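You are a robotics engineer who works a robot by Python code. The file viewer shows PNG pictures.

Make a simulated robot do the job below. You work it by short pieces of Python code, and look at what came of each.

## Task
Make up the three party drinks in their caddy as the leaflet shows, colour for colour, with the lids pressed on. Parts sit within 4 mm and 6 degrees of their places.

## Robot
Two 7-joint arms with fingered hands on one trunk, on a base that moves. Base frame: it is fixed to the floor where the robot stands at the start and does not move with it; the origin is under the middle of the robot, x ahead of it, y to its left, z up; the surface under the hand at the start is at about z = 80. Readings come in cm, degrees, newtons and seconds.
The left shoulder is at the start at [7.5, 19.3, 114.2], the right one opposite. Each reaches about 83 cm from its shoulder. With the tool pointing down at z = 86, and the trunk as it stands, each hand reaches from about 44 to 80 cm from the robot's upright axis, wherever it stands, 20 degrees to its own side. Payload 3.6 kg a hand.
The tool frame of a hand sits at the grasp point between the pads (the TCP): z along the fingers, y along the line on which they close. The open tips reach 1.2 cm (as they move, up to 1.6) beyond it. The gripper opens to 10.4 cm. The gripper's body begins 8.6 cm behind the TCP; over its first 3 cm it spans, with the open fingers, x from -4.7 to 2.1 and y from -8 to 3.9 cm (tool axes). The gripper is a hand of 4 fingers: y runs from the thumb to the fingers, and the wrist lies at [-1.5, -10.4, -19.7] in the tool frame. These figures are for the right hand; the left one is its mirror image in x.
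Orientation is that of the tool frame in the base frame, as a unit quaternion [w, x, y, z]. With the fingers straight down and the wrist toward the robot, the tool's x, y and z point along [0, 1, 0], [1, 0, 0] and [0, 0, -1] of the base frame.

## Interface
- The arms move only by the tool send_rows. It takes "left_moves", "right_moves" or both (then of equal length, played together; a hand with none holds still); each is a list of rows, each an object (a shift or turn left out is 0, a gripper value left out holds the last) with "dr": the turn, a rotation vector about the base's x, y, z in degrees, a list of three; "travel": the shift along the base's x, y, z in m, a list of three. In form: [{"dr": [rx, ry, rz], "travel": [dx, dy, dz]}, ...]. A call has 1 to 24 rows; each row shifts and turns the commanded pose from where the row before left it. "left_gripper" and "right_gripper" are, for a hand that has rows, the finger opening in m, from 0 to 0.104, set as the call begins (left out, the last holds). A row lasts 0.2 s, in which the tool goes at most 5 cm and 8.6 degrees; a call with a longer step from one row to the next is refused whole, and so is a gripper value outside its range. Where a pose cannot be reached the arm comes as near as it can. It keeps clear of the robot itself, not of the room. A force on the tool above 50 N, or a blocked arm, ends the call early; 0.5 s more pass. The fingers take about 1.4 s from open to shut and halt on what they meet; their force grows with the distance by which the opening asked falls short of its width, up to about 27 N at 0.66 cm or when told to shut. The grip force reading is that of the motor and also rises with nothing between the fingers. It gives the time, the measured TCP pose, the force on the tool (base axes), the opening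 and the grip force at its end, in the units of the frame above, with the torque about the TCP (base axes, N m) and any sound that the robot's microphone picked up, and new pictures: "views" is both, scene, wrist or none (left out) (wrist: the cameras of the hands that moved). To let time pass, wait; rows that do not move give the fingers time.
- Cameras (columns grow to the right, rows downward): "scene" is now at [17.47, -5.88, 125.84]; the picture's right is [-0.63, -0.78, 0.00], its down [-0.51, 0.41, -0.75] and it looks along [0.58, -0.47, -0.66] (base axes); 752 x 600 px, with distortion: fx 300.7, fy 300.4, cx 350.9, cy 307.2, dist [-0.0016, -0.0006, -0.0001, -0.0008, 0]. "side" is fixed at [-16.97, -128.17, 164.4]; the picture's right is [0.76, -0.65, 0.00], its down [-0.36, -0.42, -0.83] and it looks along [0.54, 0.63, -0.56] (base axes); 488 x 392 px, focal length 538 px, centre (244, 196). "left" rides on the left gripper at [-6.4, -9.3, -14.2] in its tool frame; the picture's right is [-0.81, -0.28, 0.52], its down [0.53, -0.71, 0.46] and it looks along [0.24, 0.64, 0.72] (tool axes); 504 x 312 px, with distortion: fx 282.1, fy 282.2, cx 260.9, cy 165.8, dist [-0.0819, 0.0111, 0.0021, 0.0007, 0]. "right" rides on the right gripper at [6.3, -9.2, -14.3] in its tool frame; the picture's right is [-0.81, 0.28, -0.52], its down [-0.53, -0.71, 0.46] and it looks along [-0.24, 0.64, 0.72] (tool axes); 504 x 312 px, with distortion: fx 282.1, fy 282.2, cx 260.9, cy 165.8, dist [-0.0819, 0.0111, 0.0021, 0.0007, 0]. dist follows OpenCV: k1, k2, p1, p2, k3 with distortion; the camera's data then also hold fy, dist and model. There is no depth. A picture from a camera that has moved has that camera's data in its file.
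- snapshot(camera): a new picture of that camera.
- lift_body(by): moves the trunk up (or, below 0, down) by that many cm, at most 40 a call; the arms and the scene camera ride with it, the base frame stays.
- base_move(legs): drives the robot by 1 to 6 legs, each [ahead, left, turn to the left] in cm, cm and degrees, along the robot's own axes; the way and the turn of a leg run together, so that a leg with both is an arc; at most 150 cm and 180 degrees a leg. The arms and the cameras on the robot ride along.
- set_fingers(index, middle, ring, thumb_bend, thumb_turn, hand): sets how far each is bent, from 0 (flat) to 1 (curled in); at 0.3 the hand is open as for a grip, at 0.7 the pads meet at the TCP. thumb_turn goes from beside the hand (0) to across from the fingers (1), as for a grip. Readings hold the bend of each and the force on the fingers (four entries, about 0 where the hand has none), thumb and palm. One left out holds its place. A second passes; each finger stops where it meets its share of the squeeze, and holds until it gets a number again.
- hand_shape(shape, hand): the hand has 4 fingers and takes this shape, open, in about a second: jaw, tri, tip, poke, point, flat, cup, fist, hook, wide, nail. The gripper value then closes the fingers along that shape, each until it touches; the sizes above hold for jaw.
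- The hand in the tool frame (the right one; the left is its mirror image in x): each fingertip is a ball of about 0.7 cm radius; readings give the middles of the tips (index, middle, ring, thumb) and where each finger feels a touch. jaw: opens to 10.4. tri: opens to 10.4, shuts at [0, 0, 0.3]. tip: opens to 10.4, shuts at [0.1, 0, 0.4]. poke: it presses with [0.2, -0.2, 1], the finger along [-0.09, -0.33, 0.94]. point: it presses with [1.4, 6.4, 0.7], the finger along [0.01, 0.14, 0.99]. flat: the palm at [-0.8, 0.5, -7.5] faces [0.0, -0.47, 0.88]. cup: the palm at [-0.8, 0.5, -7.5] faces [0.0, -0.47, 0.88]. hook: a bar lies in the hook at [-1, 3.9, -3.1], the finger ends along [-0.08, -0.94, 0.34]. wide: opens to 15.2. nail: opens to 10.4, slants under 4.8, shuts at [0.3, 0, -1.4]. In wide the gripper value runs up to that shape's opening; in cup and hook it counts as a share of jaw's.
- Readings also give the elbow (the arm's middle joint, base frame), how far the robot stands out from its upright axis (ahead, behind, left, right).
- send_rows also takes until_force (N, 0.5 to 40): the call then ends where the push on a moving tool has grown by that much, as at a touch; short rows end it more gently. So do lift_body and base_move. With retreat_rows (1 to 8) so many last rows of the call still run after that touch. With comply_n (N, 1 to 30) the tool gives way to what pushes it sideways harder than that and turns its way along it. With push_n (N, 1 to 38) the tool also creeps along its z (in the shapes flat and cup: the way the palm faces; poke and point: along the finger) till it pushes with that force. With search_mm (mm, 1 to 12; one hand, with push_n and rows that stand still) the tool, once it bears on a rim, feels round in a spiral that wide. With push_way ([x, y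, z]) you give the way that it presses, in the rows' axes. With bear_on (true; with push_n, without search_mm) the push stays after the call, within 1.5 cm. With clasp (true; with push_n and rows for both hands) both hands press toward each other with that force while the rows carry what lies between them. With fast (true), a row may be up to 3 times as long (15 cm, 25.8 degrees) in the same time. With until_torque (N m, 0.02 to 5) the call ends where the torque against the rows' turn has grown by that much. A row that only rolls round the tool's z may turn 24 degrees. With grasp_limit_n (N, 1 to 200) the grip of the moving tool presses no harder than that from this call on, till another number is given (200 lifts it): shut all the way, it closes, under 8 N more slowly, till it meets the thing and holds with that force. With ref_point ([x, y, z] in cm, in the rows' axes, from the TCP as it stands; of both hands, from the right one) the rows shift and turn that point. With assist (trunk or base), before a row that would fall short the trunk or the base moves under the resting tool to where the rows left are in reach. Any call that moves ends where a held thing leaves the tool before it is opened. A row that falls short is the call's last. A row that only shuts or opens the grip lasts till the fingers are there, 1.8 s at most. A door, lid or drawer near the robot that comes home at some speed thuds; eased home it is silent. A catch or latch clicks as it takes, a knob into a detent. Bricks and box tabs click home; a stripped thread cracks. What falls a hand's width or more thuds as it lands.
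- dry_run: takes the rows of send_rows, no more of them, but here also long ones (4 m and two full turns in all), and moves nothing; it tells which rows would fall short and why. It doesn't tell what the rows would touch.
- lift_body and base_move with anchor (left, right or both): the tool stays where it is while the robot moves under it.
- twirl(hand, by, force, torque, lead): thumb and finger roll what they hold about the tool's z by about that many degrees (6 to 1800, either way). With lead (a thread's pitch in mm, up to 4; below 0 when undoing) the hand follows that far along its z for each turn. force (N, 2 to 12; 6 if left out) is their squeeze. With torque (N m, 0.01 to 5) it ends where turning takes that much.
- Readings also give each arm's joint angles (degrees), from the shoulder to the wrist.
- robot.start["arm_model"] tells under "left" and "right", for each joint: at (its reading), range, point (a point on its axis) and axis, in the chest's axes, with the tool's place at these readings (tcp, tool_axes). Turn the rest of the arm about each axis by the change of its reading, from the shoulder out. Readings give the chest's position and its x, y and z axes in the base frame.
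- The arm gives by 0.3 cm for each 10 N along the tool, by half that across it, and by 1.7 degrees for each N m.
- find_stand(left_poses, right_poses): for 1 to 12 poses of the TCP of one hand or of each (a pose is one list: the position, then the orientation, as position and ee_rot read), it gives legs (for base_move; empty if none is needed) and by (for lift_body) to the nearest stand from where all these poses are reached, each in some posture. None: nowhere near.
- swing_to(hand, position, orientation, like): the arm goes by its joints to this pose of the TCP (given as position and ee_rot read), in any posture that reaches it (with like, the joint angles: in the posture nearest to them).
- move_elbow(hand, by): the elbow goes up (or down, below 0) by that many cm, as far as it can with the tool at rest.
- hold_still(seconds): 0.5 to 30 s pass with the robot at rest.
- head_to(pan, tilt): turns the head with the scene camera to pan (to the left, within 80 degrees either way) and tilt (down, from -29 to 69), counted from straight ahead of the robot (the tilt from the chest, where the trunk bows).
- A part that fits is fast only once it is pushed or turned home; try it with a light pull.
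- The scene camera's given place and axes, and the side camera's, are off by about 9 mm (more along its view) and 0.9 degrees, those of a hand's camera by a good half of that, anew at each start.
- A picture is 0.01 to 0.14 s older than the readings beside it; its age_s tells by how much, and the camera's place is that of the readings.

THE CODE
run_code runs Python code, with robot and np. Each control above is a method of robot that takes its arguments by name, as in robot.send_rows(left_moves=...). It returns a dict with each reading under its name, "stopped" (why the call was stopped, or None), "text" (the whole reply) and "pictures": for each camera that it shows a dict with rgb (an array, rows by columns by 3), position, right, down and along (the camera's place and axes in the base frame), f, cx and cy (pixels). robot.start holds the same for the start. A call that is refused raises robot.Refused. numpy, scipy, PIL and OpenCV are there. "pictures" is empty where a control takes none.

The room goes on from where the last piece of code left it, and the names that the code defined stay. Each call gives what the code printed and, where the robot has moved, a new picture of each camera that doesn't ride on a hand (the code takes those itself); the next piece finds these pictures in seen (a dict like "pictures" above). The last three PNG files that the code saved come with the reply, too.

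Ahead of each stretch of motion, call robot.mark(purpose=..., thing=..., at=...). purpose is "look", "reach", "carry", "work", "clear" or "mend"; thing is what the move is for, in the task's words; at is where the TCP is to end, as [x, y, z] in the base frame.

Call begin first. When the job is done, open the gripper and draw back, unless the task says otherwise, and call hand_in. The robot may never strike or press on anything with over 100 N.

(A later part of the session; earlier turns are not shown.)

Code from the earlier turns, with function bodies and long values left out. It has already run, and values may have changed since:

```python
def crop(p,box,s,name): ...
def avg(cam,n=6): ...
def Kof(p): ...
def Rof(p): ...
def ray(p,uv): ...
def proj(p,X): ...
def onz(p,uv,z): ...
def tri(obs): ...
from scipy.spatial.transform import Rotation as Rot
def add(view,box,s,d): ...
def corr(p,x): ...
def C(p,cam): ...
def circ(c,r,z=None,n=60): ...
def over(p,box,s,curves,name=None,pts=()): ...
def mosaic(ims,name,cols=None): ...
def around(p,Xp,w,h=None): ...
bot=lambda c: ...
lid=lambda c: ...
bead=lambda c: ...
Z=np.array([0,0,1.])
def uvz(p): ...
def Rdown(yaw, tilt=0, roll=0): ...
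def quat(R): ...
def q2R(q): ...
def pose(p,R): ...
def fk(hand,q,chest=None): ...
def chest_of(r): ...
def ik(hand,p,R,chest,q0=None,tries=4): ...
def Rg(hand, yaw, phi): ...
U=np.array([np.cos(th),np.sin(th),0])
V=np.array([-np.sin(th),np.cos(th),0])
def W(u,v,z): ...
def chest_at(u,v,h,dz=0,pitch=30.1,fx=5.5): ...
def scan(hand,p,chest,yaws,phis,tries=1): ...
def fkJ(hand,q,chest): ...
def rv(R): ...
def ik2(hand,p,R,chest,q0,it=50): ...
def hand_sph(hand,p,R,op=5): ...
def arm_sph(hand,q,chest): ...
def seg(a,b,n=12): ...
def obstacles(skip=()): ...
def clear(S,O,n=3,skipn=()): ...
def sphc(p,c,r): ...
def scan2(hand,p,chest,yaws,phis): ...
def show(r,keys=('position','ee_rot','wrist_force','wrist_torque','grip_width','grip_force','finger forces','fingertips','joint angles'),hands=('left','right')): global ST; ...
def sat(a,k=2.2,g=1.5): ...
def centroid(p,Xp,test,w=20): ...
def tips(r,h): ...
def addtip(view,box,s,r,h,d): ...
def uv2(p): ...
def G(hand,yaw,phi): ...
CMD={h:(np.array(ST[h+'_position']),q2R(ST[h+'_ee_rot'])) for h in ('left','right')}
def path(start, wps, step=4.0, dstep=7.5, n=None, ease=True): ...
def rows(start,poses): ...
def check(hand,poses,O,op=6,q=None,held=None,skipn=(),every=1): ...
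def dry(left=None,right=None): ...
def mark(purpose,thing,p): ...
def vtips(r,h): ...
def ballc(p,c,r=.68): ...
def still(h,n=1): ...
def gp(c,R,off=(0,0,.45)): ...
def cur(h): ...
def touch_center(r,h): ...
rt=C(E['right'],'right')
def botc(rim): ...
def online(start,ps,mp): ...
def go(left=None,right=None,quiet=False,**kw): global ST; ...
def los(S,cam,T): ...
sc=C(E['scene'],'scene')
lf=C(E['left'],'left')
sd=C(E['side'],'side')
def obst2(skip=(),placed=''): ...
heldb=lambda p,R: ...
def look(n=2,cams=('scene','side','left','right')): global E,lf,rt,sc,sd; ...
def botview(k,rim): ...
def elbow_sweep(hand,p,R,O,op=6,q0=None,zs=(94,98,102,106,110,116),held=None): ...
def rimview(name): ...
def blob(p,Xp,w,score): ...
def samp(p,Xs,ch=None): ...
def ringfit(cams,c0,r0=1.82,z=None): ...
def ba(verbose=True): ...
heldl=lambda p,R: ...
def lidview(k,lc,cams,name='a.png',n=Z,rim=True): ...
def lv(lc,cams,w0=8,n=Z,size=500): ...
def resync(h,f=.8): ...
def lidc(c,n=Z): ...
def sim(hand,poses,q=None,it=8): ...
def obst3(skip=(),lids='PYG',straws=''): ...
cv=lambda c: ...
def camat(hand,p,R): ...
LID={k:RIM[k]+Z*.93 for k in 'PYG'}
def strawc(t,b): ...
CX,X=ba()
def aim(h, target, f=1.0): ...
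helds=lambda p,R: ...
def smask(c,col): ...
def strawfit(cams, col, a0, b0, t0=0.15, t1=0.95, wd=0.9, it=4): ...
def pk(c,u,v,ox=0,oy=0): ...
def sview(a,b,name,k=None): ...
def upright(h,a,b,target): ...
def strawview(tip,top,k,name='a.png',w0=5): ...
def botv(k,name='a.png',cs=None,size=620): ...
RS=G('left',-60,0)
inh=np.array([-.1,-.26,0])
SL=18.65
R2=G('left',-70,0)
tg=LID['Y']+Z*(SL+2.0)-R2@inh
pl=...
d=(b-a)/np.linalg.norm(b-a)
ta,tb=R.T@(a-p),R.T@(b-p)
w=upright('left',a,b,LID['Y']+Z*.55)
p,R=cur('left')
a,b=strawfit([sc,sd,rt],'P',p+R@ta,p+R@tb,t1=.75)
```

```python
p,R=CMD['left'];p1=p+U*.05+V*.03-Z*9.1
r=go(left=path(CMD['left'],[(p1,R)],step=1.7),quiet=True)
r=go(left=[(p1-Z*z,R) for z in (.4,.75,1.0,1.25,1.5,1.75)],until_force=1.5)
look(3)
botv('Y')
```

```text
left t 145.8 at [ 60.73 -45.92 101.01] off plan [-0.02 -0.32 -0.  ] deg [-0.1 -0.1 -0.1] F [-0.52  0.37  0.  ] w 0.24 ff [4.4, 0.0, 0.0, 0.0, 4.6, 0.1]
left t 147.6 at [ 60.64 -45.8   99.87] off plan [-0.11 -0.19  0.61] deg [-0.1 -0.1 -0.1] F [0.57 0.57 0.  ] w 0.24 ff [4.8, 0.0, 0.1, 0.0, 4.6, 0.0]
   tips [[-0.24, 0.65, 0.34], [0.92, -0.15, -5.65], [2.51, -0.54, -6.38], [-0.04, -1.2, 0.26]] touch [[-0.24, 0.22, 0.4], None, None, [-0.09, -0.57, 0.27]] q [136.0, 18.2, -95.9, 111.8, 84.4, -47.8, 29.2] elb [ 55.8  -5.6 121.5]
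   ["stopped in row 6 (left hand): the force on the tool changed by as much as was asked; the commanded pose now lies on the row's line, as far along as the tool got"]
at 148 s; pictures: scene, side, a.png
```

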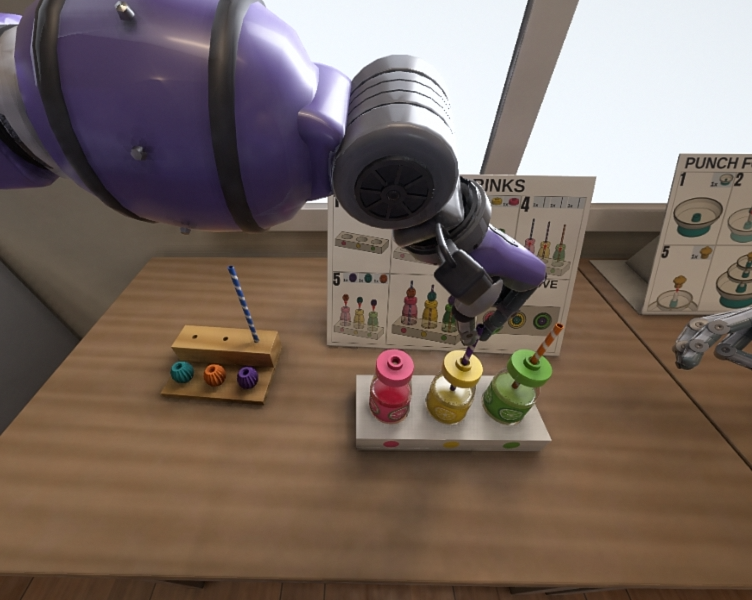

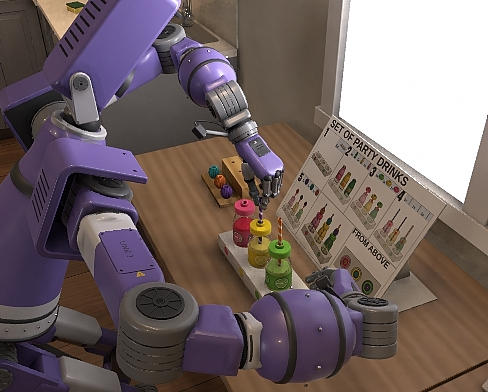

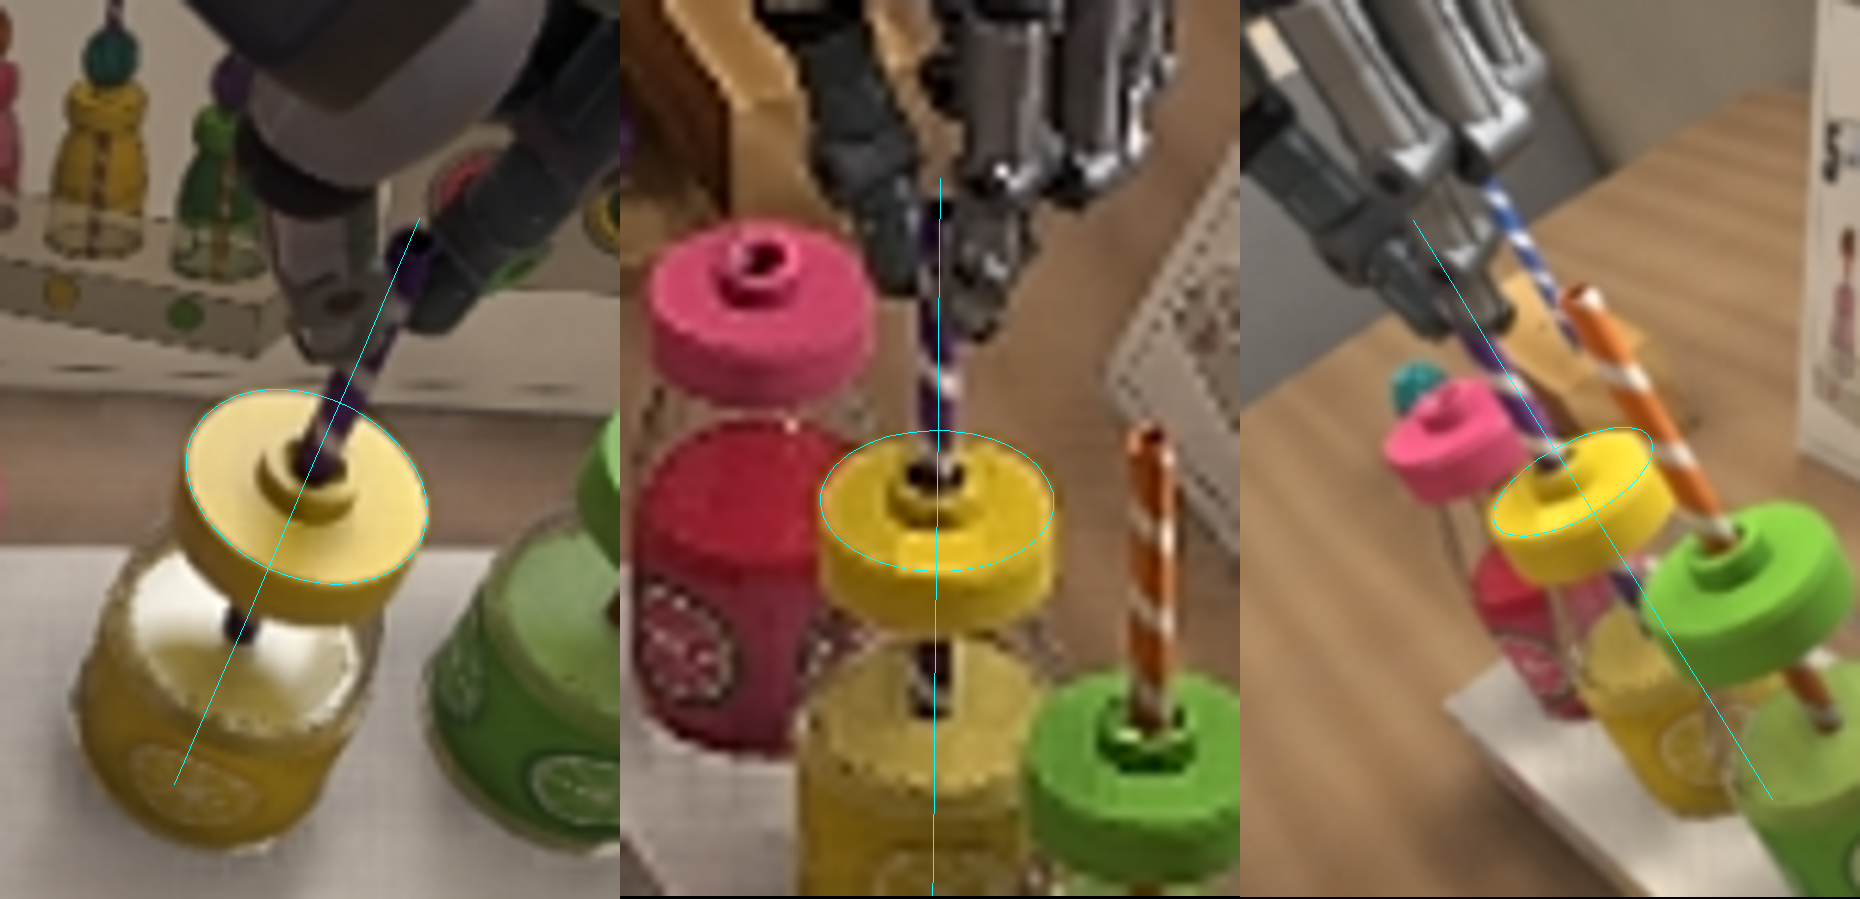

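```python
p,R=CMD['left']
mark('clear','purple straw',p+Z*5)
r=go(left=[(p-Z*.08,R)]*2,left_gripper=.024,quiet=True)
r=go(left=still('left'),quiet=True) if r['left_grip_width']<1.2 else r
p,R=CMD['left']
pl=path(CMD['left'],[(p+Z*4,R),(W(65,-32,106),G('left',-66,0)),(X['sB_t']+Z*5-U*1.2-V*3,RS),(X['sB_t']+Z*2.6,RS)],step=4.4)
mark('reach','blue straw',X['sB_t']-Z*1.1)
r=go(left=pl)
look(3)
cs=strawc(X['sB_t'],X['sB_b'])
mosaic([over(lf,(170,120,420,312),3.6,cs),over(sc,(170,200,300,360),4.4,cs)],'b.png')
botv('Y')
```

```text
left t 149.1 at [ 60.72 -45.7   99.8 ] off plan [-0.03 -0.09  0.01] deg [ 0.  -0.1 -0.1] F [-0.09  0.7  -0.4 ] w 2.3 ff [0.0, 0.0, 0.1, 0.0, 0.0, 0.0]
left t 151.7 at [ 71.66 -15.78 102.93] off plan [ 0.   -0.22  0.04] deg [-0.1 -0.1 -0.2] F [0.7  0.09 0.2 ] w 2.3 ff [0.0, 0.1, 0.1, 0.0, 0.0, 0.0]
   tips [[-0.01, 2.05, 0.34], [0.92, -0.41, -4.69], [2.45, -0.7, -5.66], [-0.1, -1.94, 0.29]] touch None q [132.9, 56.8, -90.2, 100.5, 109.6, -63.3, -18.4] elb [ 45.2  11.6 117.8]
at 152 s; pictures: scene, side, b.png, a.png
```

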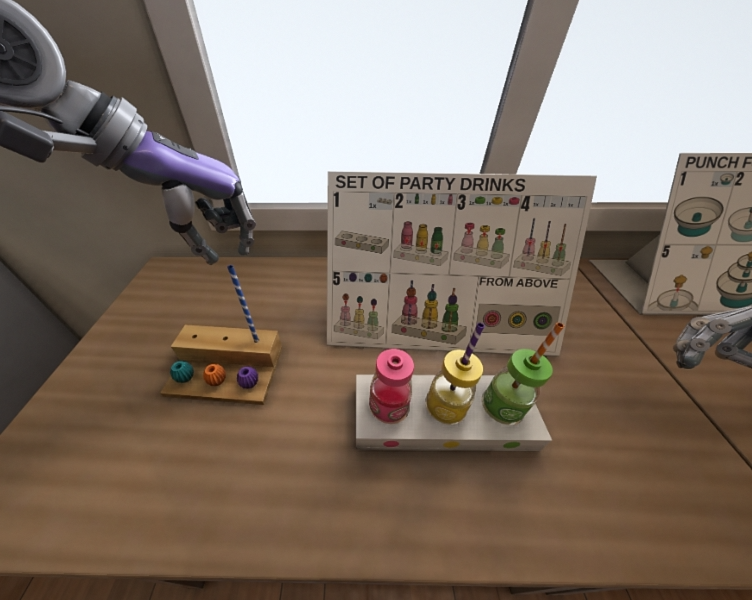

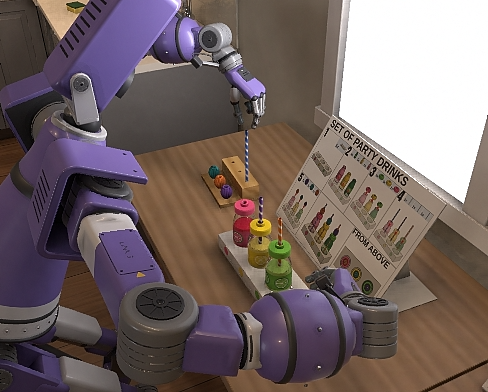

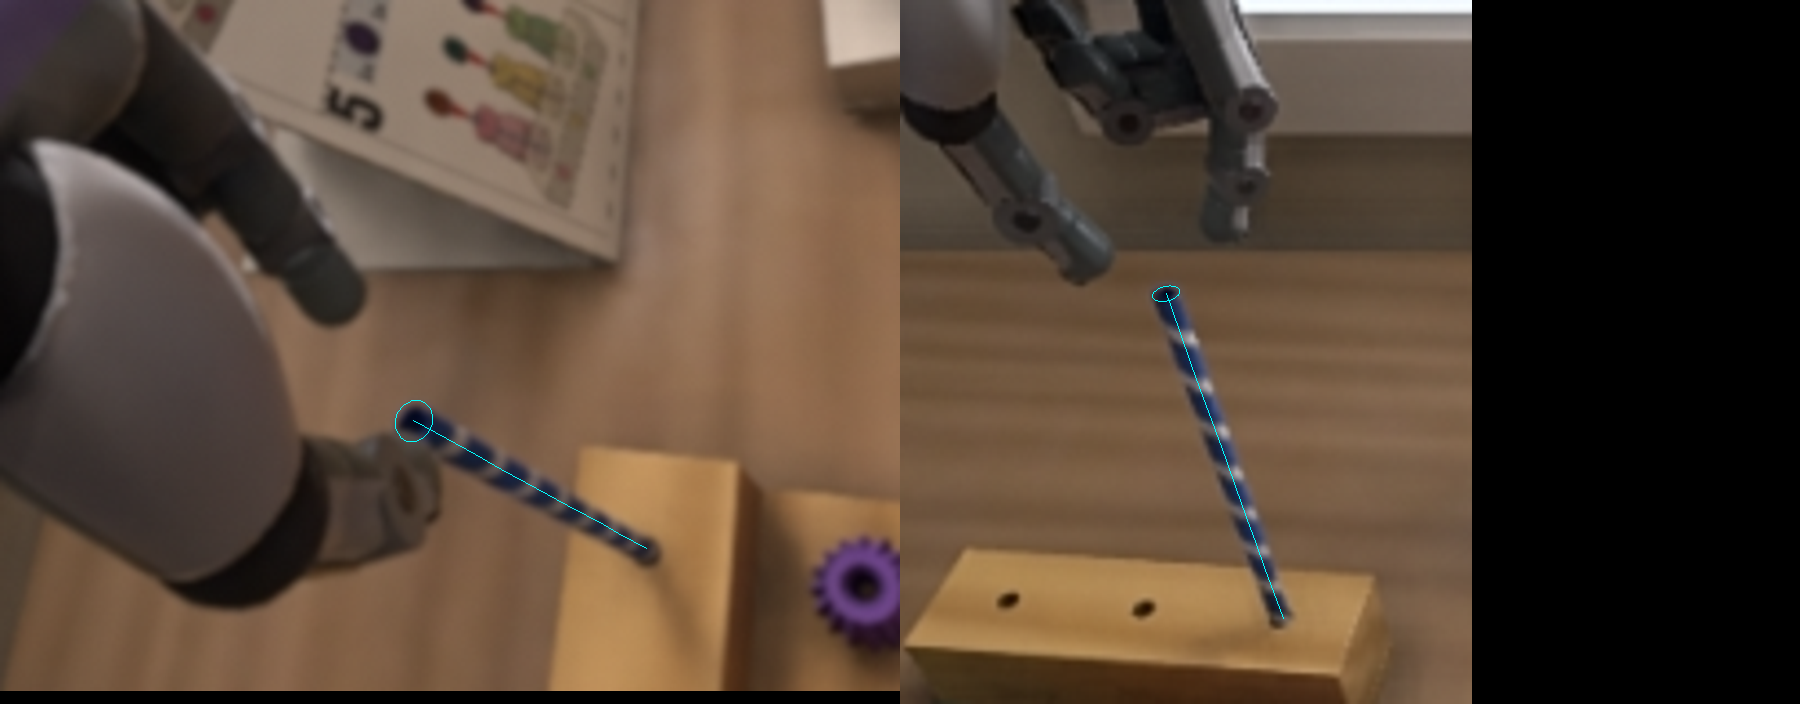

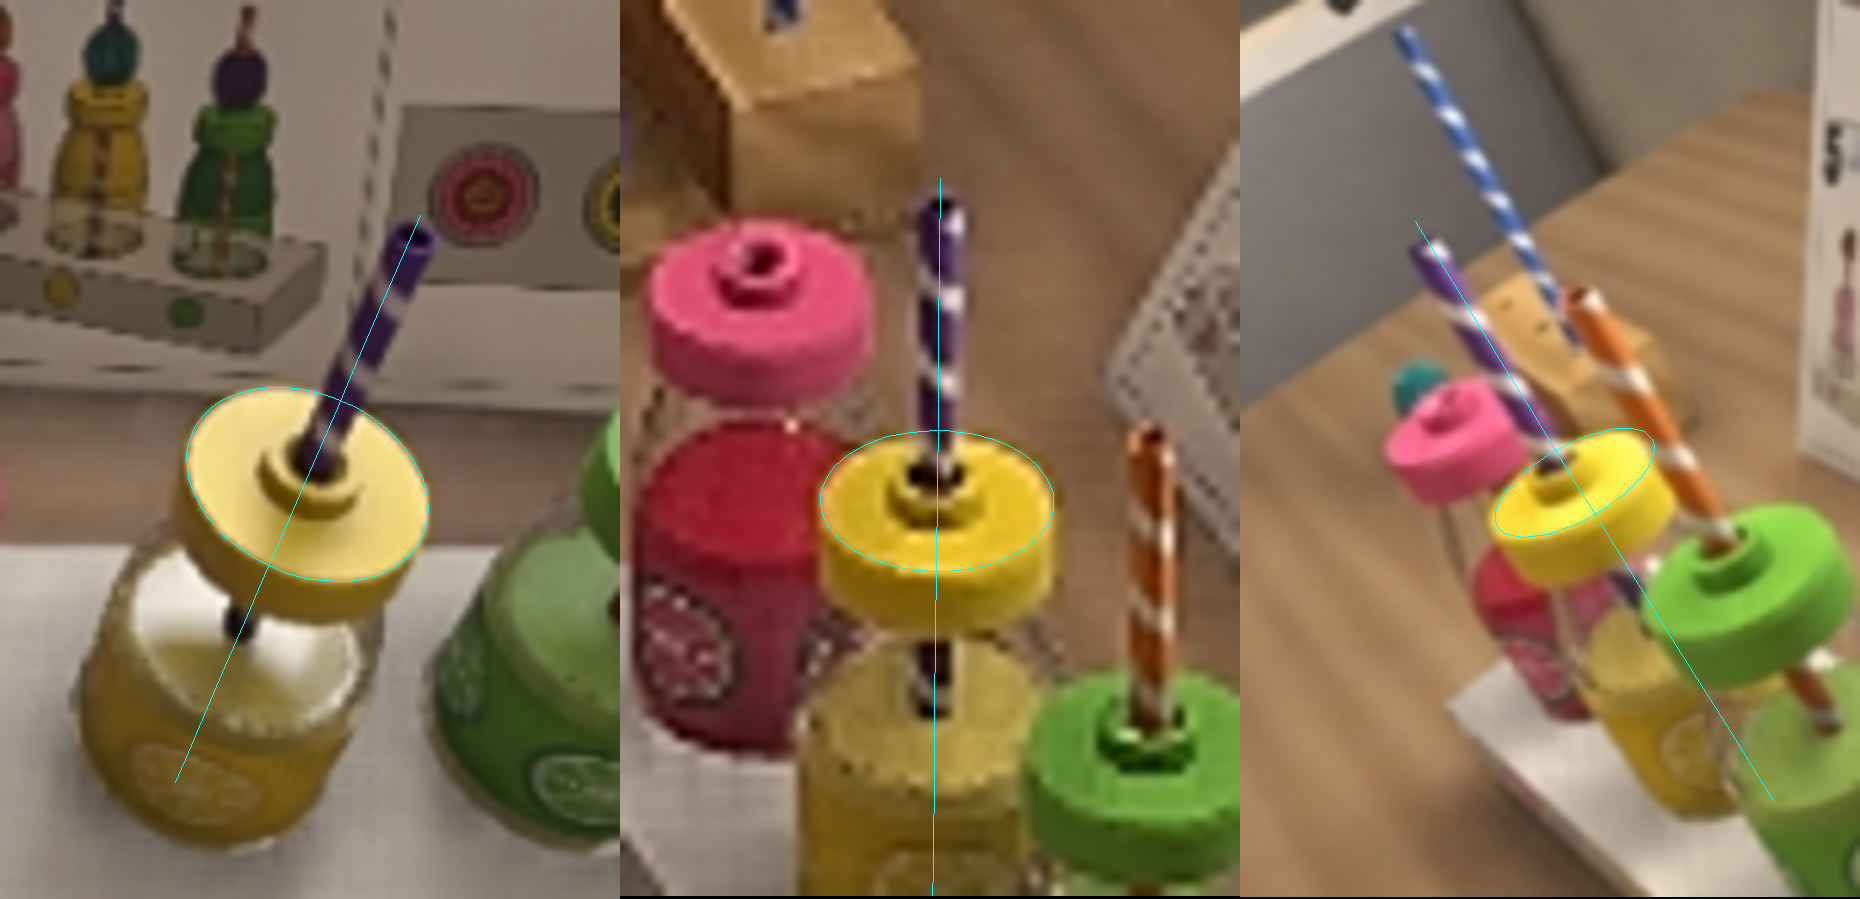

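```python
pg=X['sB_t']-Z*1.1+RS@[.05,.15,0]
r=go(left=path(CMD['left'],[(aim('left',pg,.8),RS)],n=4),quiet=True)
r=go(left=still('left'),left_gripper=0.0,grasp_limit_n=5)
T=r['left_touch'];assert T[0] is not None and T[3] is not None and r['left_finger forces'][4]>2.5
inh=np.array([(T[0][0]+T[3][0])/2,(T[0][1]+T[3][1])/2,0]);print(inh)
p,R=CMD['left'];SL=19.55-(X['sB_t'][2]-cur('left')[0][2])
ta=inh;tb=inh+[-.1,-.85,SL]
R2=G('left',-70,0);d=R2@(tb-ta);d/=np.linalg.norm(d);R2=Rot.from_rotvec(np.cross(d,-Z)).as_matrix()@R2
tg=LID['P']+Z*1.3-R2@tb
pl=path(CMD['left'],[(p+Z*2,R),(p+Z*6,R),(W(66,-21,112),G('left',-63,0)),(tg+Z*1.6+V*5+U*.8,R2),(tg,R2)],step=3.8)
print(len(pl));check('left',pl[2:],obst3(['sO','sP','sB'],straws='GY'),op=0,held=helds,every=2)
mark('carry','blue straw',tg)
r=go(left=pl)
look(4)
p,R=cur('left');a,b=strawfit([sc,sd,rt,lf],'B',p+R@ta,p+R@tb,wd=2.5,it=1);a,b=strawfit([sc,sd,rt],'B',a,b)
print(uv2(a),uv2(b),'in tool',np.round(R.T@(a-p),2),np.round(R.T@(b-p),2),'hole',uv2(LID['P']))
strawview(b,a,'P',w0=6)
```

```text
left t 153.0 at [ 71.79 -15.56  99.21] off plan [ 0.02 -0.07  0.05] deg [ 0.  -0.2 -0.1] F [ 0.01 -0.41 -0.2 ] w 2.3 ff [0.1, 0.1, 0.1, 0.1, 0.1, 0.0]
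left t 154.3 at [ 71.72 -15.61  99.19] off plan [-0.05 -0.12  0.03] deg [ 0.  -0.2 -0.2] F [-0.03 -0.06  0.02] w 0.4 ff [4.5, 0.0, 0.0, 0.0, 4.5, 0.1]
   tips [[-0.24, 0.76, 0.35], [0.87, -0.32, -4.98], [2.48, -0.69, -5.79], [-0.06, -1.2, 0.29]] touch [[-0.2, 0.24, 0.41], None, None, [-0.1, -0.57, 0.31]] q [128.5, 57.8, -91.0, 101.8, 106.8, -59.5, -19.3] elb [ 45.   11.8 116.1]
[-0.15  -0.165  0.   ]
12
0 [ 71.3 -15.9 106.9] err 0.0 marg 38 [131, 56, -81, 99, 109, -71, -17] elb [ 45.8  11.1 117.8] [(3.1, 'rack', 'straw'), (7.0, 'table', 'straw')]
2 [ 67.  -19.7 111.1] err 0.0 marg 37 [131, 53, -71, 106, 108, -78, -6] elb [ 46.8  10.2 118.3] [(7.2, 'rack', 'straw'), (11.2, 'table', 'straw')]
4 [ 64.1 -24.7 114. ] err 0.0 marg 34 [131, 46, -65, 109, 108, -80, 2] elb [ 49.1   7.8 119.1] [(10.1, 'nkP', 'straw'), (11.1, 'inP', 'straw')]
6 [ 61.9 -30.9 115.8] err 0.0 marg 34 [132, 37, -62, 109, 106, -80, 9] elb [ 52.    3.8 120.1] [(4.2, 'nkP', 'straw'), (6.9, 'inP', 'straw')]
8 [ 60.9 -36.2 114.8] err 0.0 marg 34 [131, 29, -63, 109, 100, -78, 15] elb [ 54.2  -0.  120.1] [(0.7, 'nkP', 'straw'), (3.9, 'inP', 'straw')]
9 [ 60.8 -37.3 114.3] err 0.0 marg 34 [130, 27, -63, 109, 99, -78, 16] elb [ 54.6  -0.9 119.9] [(0.1, 'nkP', 'straw'), (3.4, 'inP', 'straw')]
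left t 157.2 at [ 60.74 -37.43 114.19] off plan [-0.06 -0.1  -0.07] deg [0.1 0.1 0.1] F [0.34 1.03 1.1 ] w 0.07 ff [4.6, 0.0, 0.1, 0.0, 4.8, 0.0]
   tips [[-0.13, 0.69, 0.48], [0.83, -0.13, -5.69], [2.54, -0.56, -6.34], [-0.11, -1.11, 0.25]] touch [[-0.26, 0.17, 0.48], None, None, [-0.07, -0.46, 0.35]] q [148.2, 31.5, -84.7, 109.0, 111.2, -61.5, 11.9] elb [ 50.9   0.8 126.8]
n [(40, 0.01), (26, 0.06), (39, -0.05), (11, -0.15)]
n [(40, -0.01), (27, 0.07), (39, -0.04)]
[ 60.48 -37.43 114.18] [ 60.18 -36.7   95.71] in tool [-0.25 -0.09  0.  ] [-0.36 -1.7  18.42] hole [ 60.61 -37.22  94.48]
at 157 s; pictures: scene, side, a.png
```

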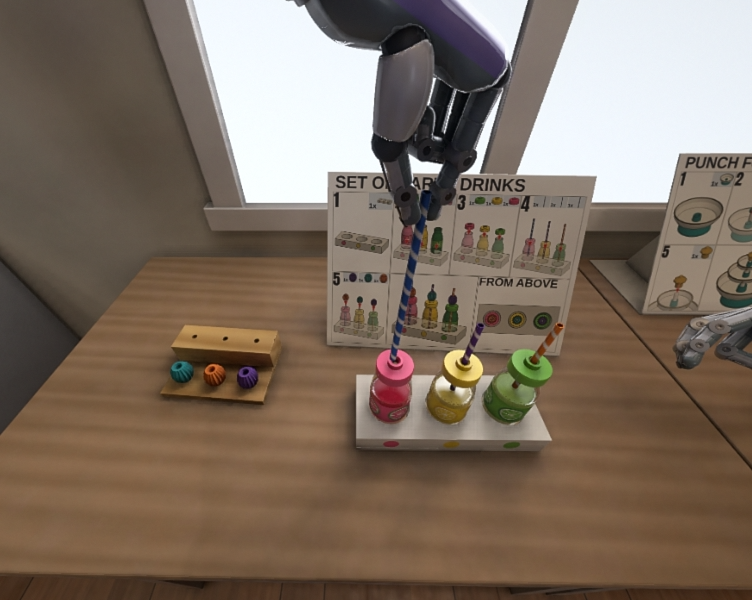

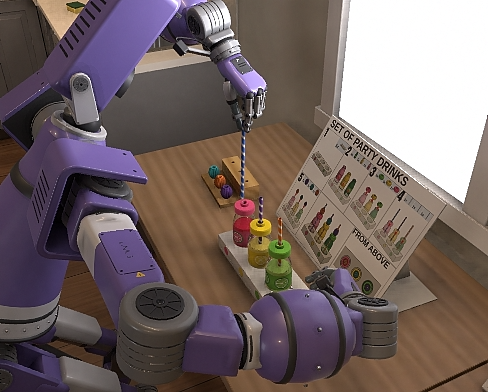

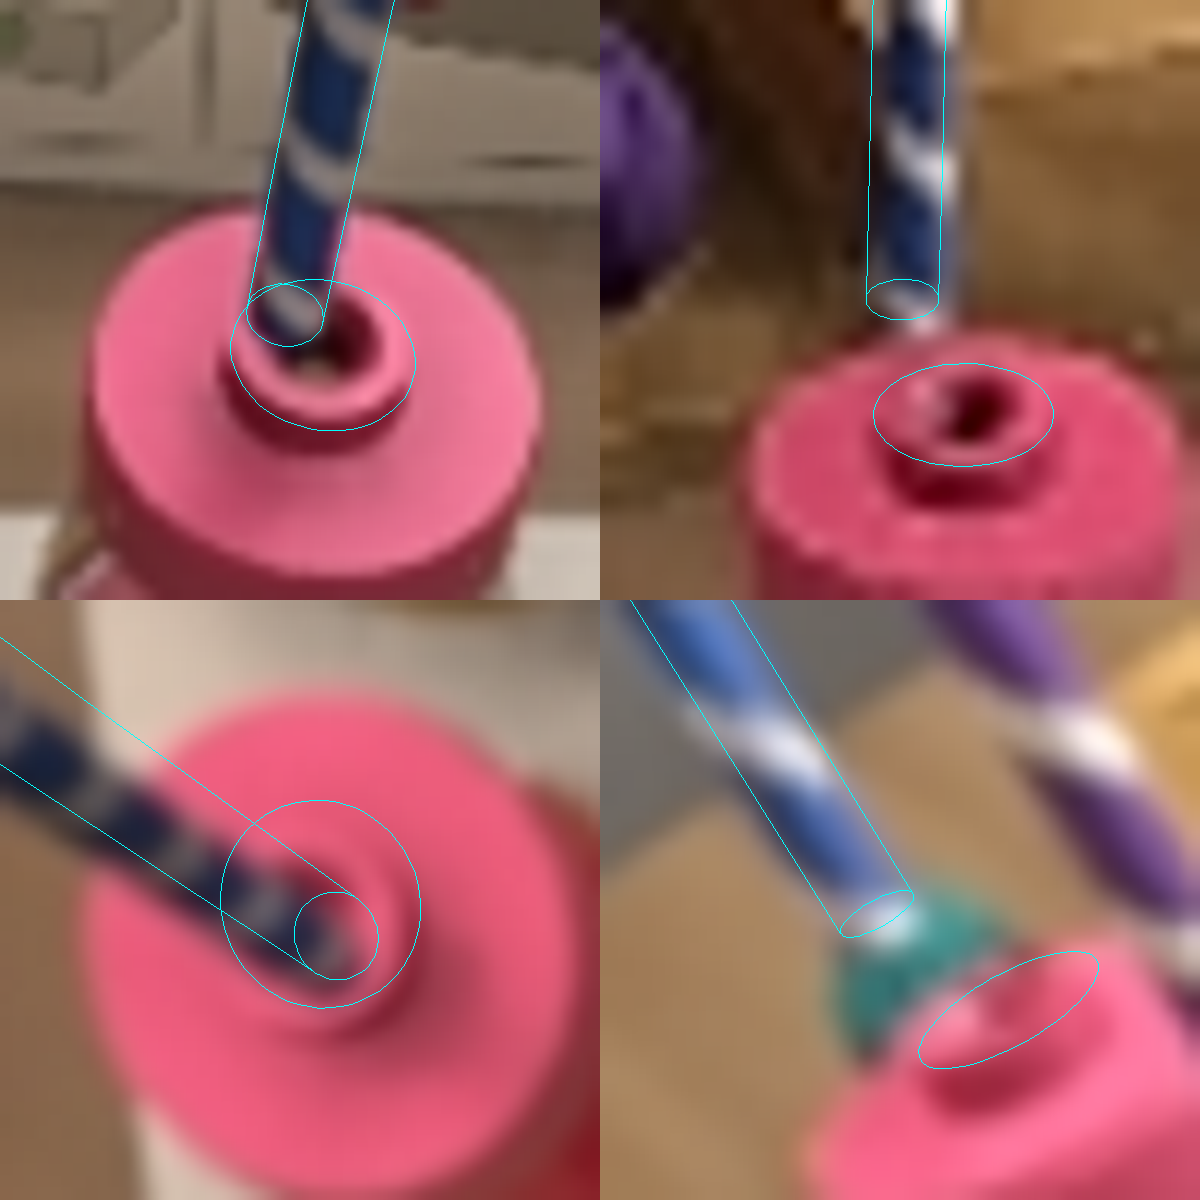

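```python
LID['P']=LID['P']+U*.07+V*.02+Z*.06
d=(b-a)/np.linalg.norm(b-a);b=b+d*.15+U*.05
p,R=cur('left');ta,tb=R.T@(a-p),R.T@(b-p)
w=upright('left',a,b,LID['P']+Z*.6)
r=go(left=path(CMD['left'],[w],n=3),quiet=True)
look(4)
p,R=cur('left');a,b=strawfit([sc,sd,rt],'B',p+R@ta,p+R@tb);print(uv2(a),uv2(b),'pred',uv2(p+R@tb),'hole',uv2(LID['P']))
strawview(b,a,'P')
```

```text
left t 158.2 at [ 60.95 -37.09 113.78] off plan [-0.05  0.01 -0.08] deg [-0.4 -0.1  0.1] F [-0.26 -0.18  0.3 ] w 0.16 ff [5.1, 0.0, 0.0, 0.0, 5.2, 0.0]
n [(40, -0.01), (30, 0.08), (39, -0.05)]
[ 60.74 -37.05 113.77] [ 60.94 -37.6   95.13] pred [ 60.79 -37.22  95.13] hole [ 60.68 -37.2   94.54]
at 158 s; pictures: scene, side, a.png
```

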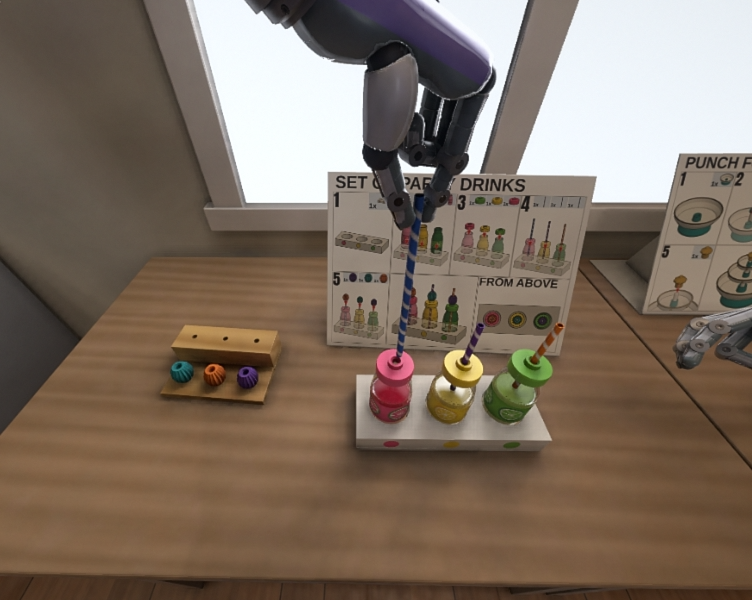

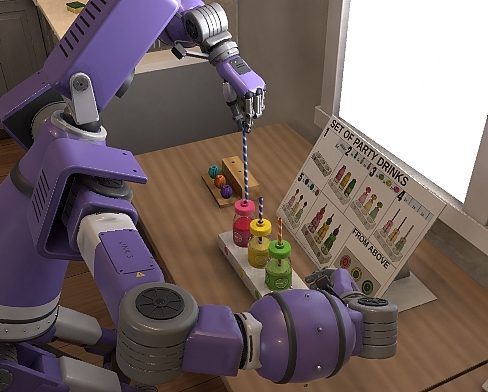

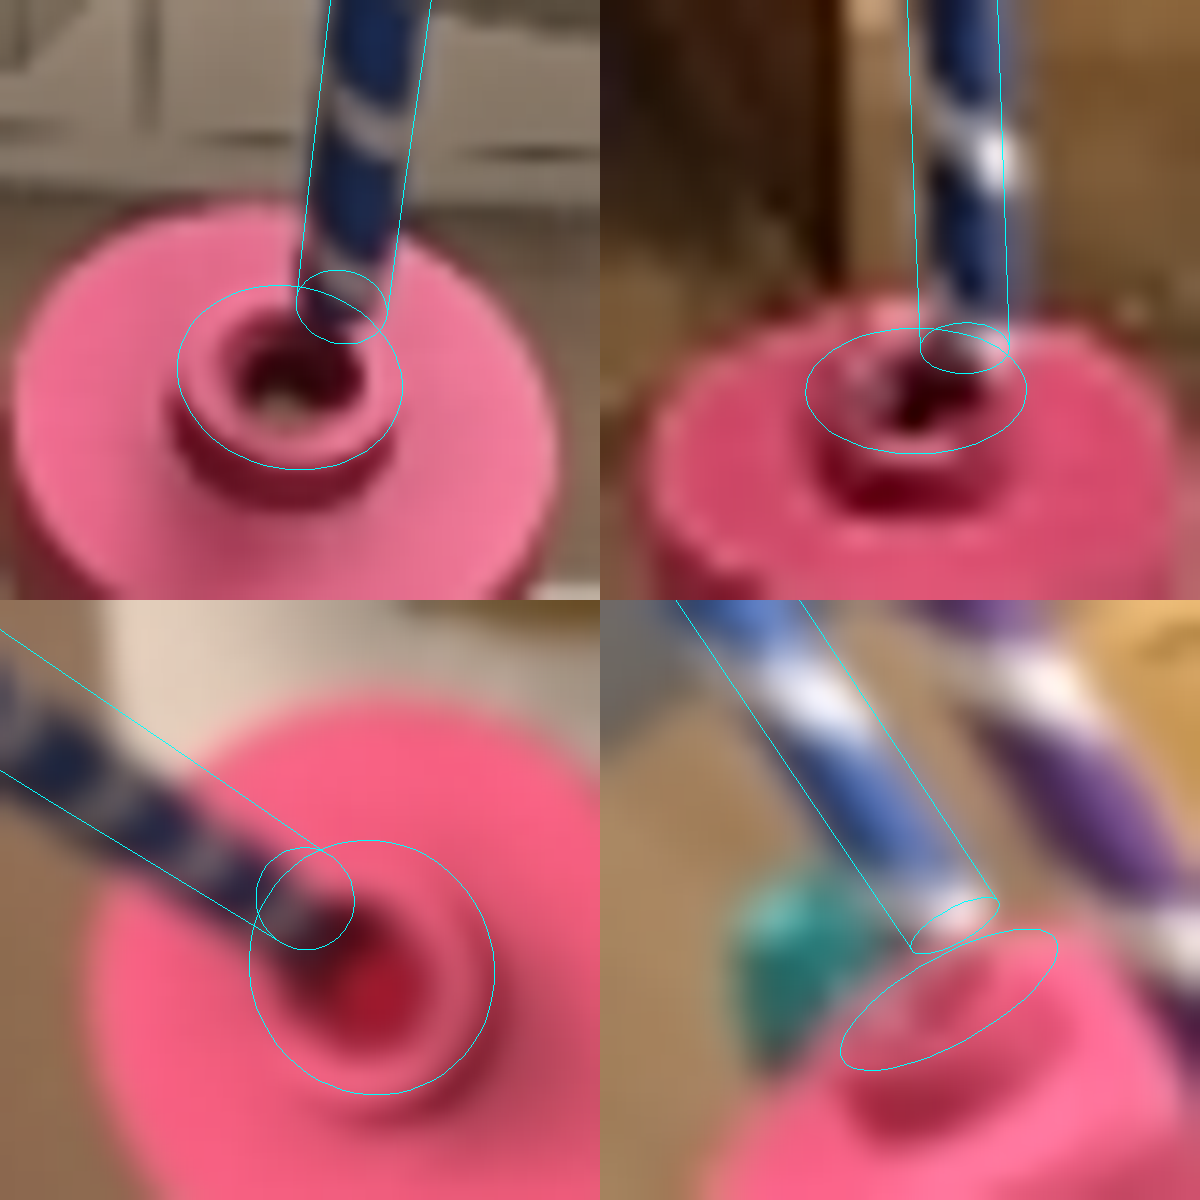

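```python
import inspect
print(uvz(a),uvz(b),uvz(cur('left')[0]))
```

```text
[ 60.7 -37.  113.8] [ 60.9 -37.6  95.1] [ 60.9 -37.1 113.8]
at 158 s; pictures: none, as the robot has not moved
```

```python
look(3)
a,b=strawfit([sc,sd,rt],'B',a,b,.25,.97,.8,4)
print(uv2(a),uv2(b),uv2(LID['P']))
strawview(b,a,'P')
```

```text
n [(39, -0.01), (28, 0.09), (40, -0.05)]
[ 60.74 -37.04 113.77] [ 60.93 -37.6   95.13] [ 60.68 -37.2   94.54]
at 158 s; pictures: a.png
```

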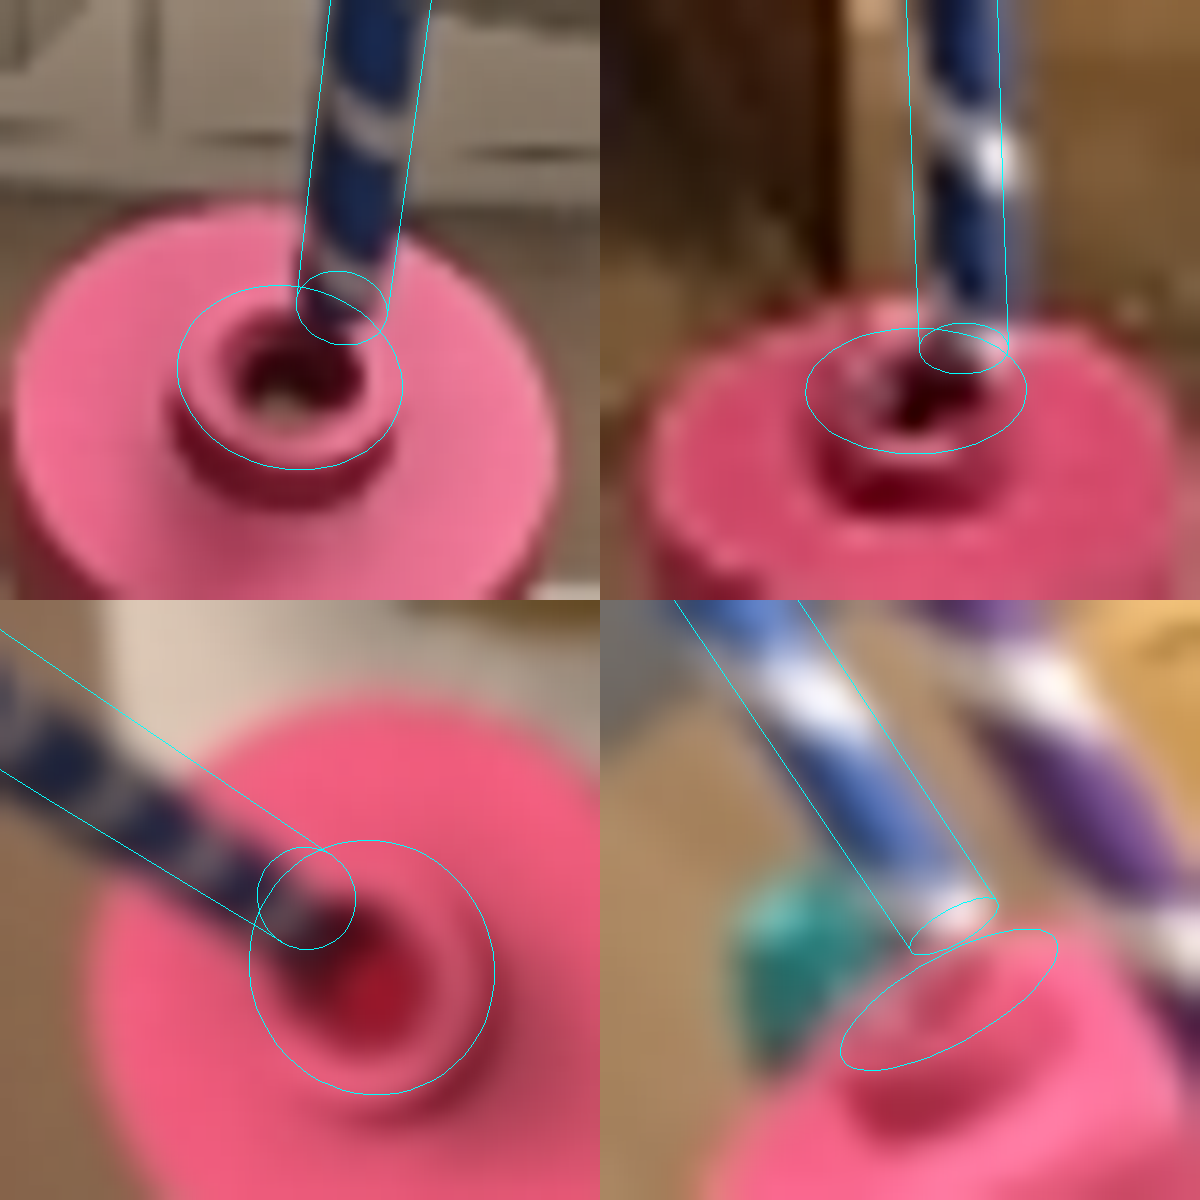

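```python
p,R=cur('left');ta,tb=R.T@(a-p),R.T@(b-p)
d=LID['P']+Z*.5-(b+U*.04-V*.02)
mark('carry','blue straw',p+d)
r=go(left=[(CMD['left'][0]+d,CMD['left'][1])])
p,R=cur('left');a,b=p+R@ta,p+R@tb;print(uv2(a),uv2(b))
look(3)
a,b=strawfit([sc,sd,rt],'B',a,b,.25,.97,.8,4)
print(uv2(a),uv2(b),uv2(LID['P']))
strawview(b,a,'P')
```

```text
left t 158.7 at [ 60.8  -36.77 113.72] off plan [ 0.09 -0.08 -0.04] deg [-0.4 -0.2  0.1] F [ 0.36 -0.94 -0.7 ] w 0.16 ff [5.1, 0.0, 0.0, 0.0, 5.2, 0.0]
   tips [[-0.1, 0.76, 0.42], [0.83, -0.13, -5.69], [2.54, -0.56, -6.34], [-0.11, -1.11, 0.25]] touch [[-0.23, 0.24, 0.42], None, None, [-0.24, -0.42, 0.28]] q [146.7, 34.9, -84.3, 112.4, 109.3, -58.6, 12.2] elb [ 50.7   2.6 125.8]
[ 60.59 -36.72 113.71] [ 60.81 -37.26  95.07]
n [(38, -0.01), (25, 0.12), (40, -0.05)]
[ 60.49 -36.6  113.71] [ 60.66 -37.1   95.07] [ 60.68 -37.2   94.54]
at 159 s; pictures: scene, side, a.png
```

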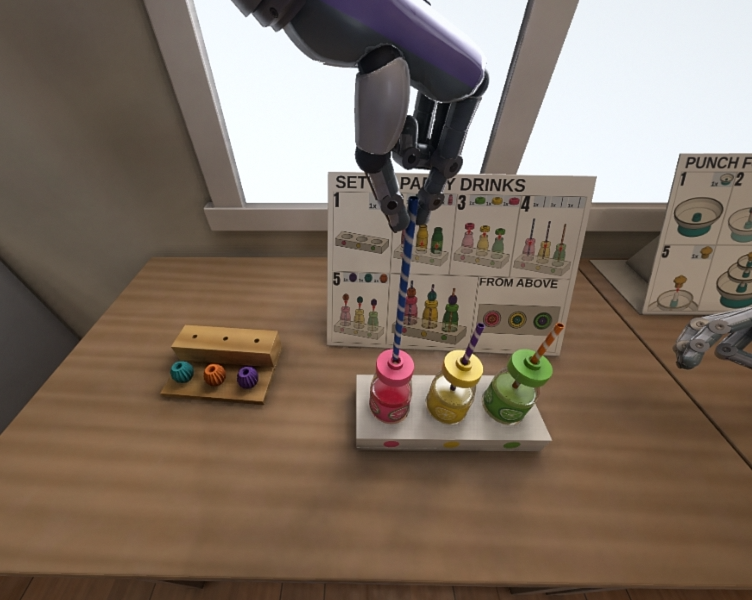

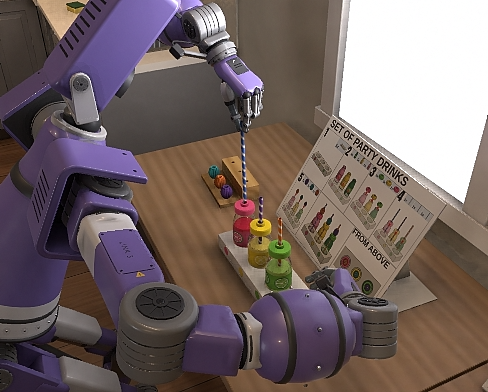

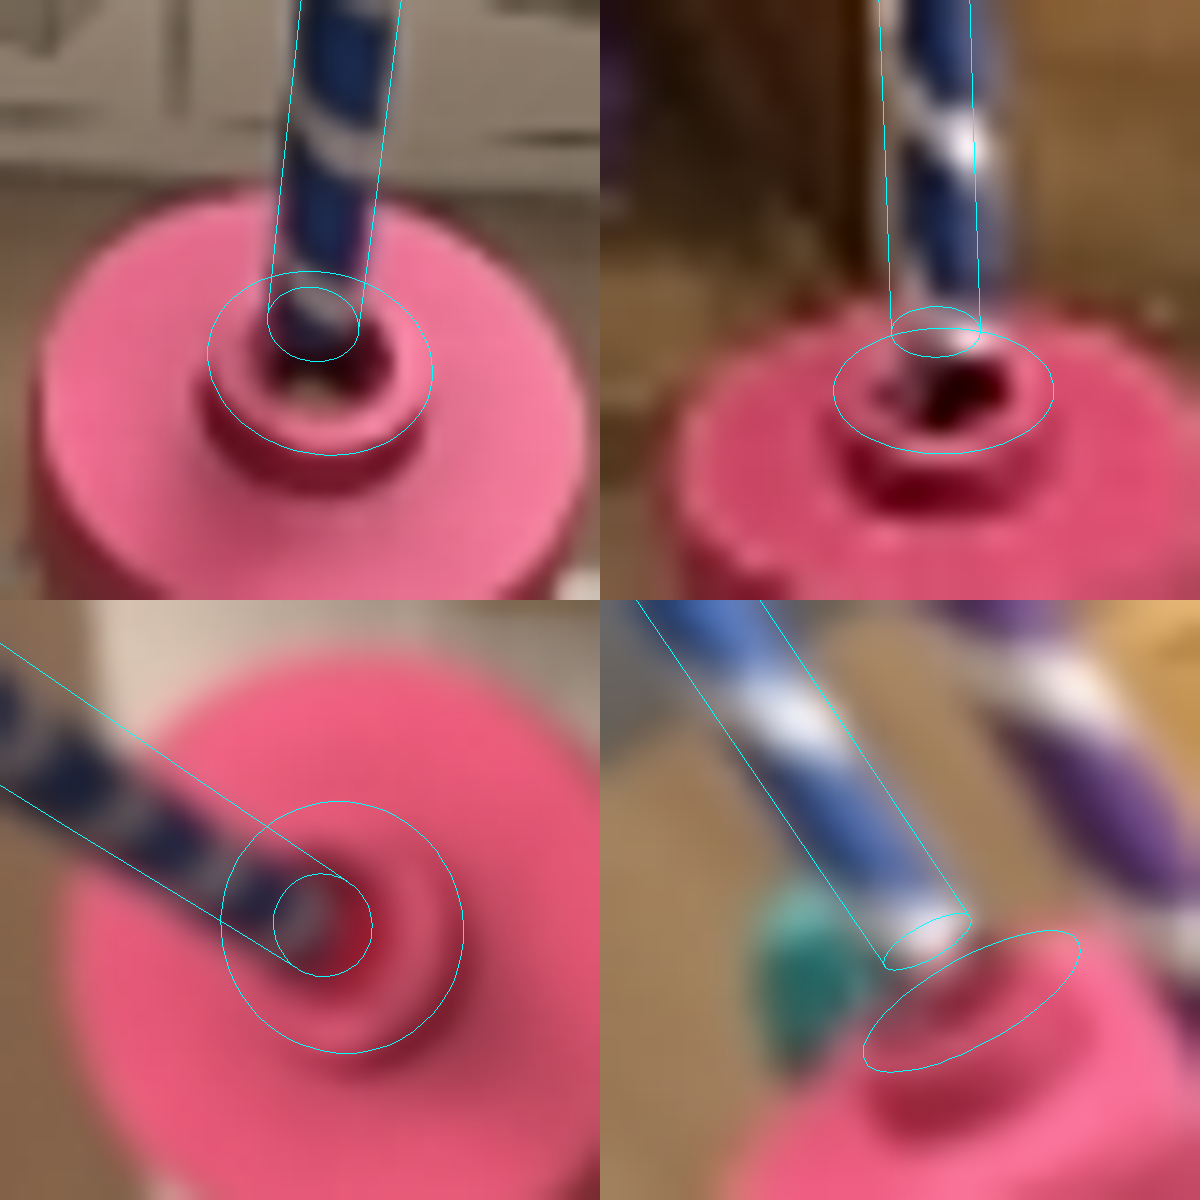

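```python
p,R=cur('left');ta,tb=R.T@(a-p),R.T@(b-p)
ax=(b-a)/np.linalg.norm(b-a)
w=(CMD['left'][0]-V*.05,CMD['left'][1])
mark('carry','blue straw',w[0]+ax*3.2)
r=go(left=[(w[0]+ax*z,w[1]) for z in (.1,.4,.8,1.2,1.7,2.2,2.7,3.2)],until_force=1.5)
p,R=cur('left');a,b=p+R@ta,p+R@tb;print(uv2(a),uv2(b))
look(3)
a,b=strawfit([sc,sd,rt],'B',a,b,.2,.82,.8,4)
print(uv2(a),uv2(b),uv2(LID['P']))
botv('P',cs=[seg(a,b),circ(b,.37),circ(LID['P'],.92)])
```

```text
left t 160.8 at [ 60.82 -36.8  110.47] off plan [ 0.08  0.03 -0.09] deg [-0.4 -0.2  0.1] F [-0.48 -0.13  0.4 ] w 0.34 ff [4.9, 0.0, 0.0, 0.0, 4.9, 0.0]
   tips [[-0.1, 0.76, 0.42], [0.83, -0.13, -5.69], [2.54, -0.56, -6.34], [0.11, -1.08, 0.26]] touch [[-0.12, 0.22, 0.4], None, None, [-0.02, -0.46, 0.24]] q [143.6, 35.6, -86.3, 115.6, 104.6, -55.7, 14.0] elb [ 50.9   3.1 124.3]
[ 60.51 -36.63 110.46] [ 60.68 -37.12  91.82]
n [(38, -0.01), (34, 0.09), (40, -0.07)]
[ 60.74 -36.63 110.46] [ 60.52 -37.23  91.82] [ 60.68 -37.2   94.54]
at 161 s; pictures: scene, side, a.png
```

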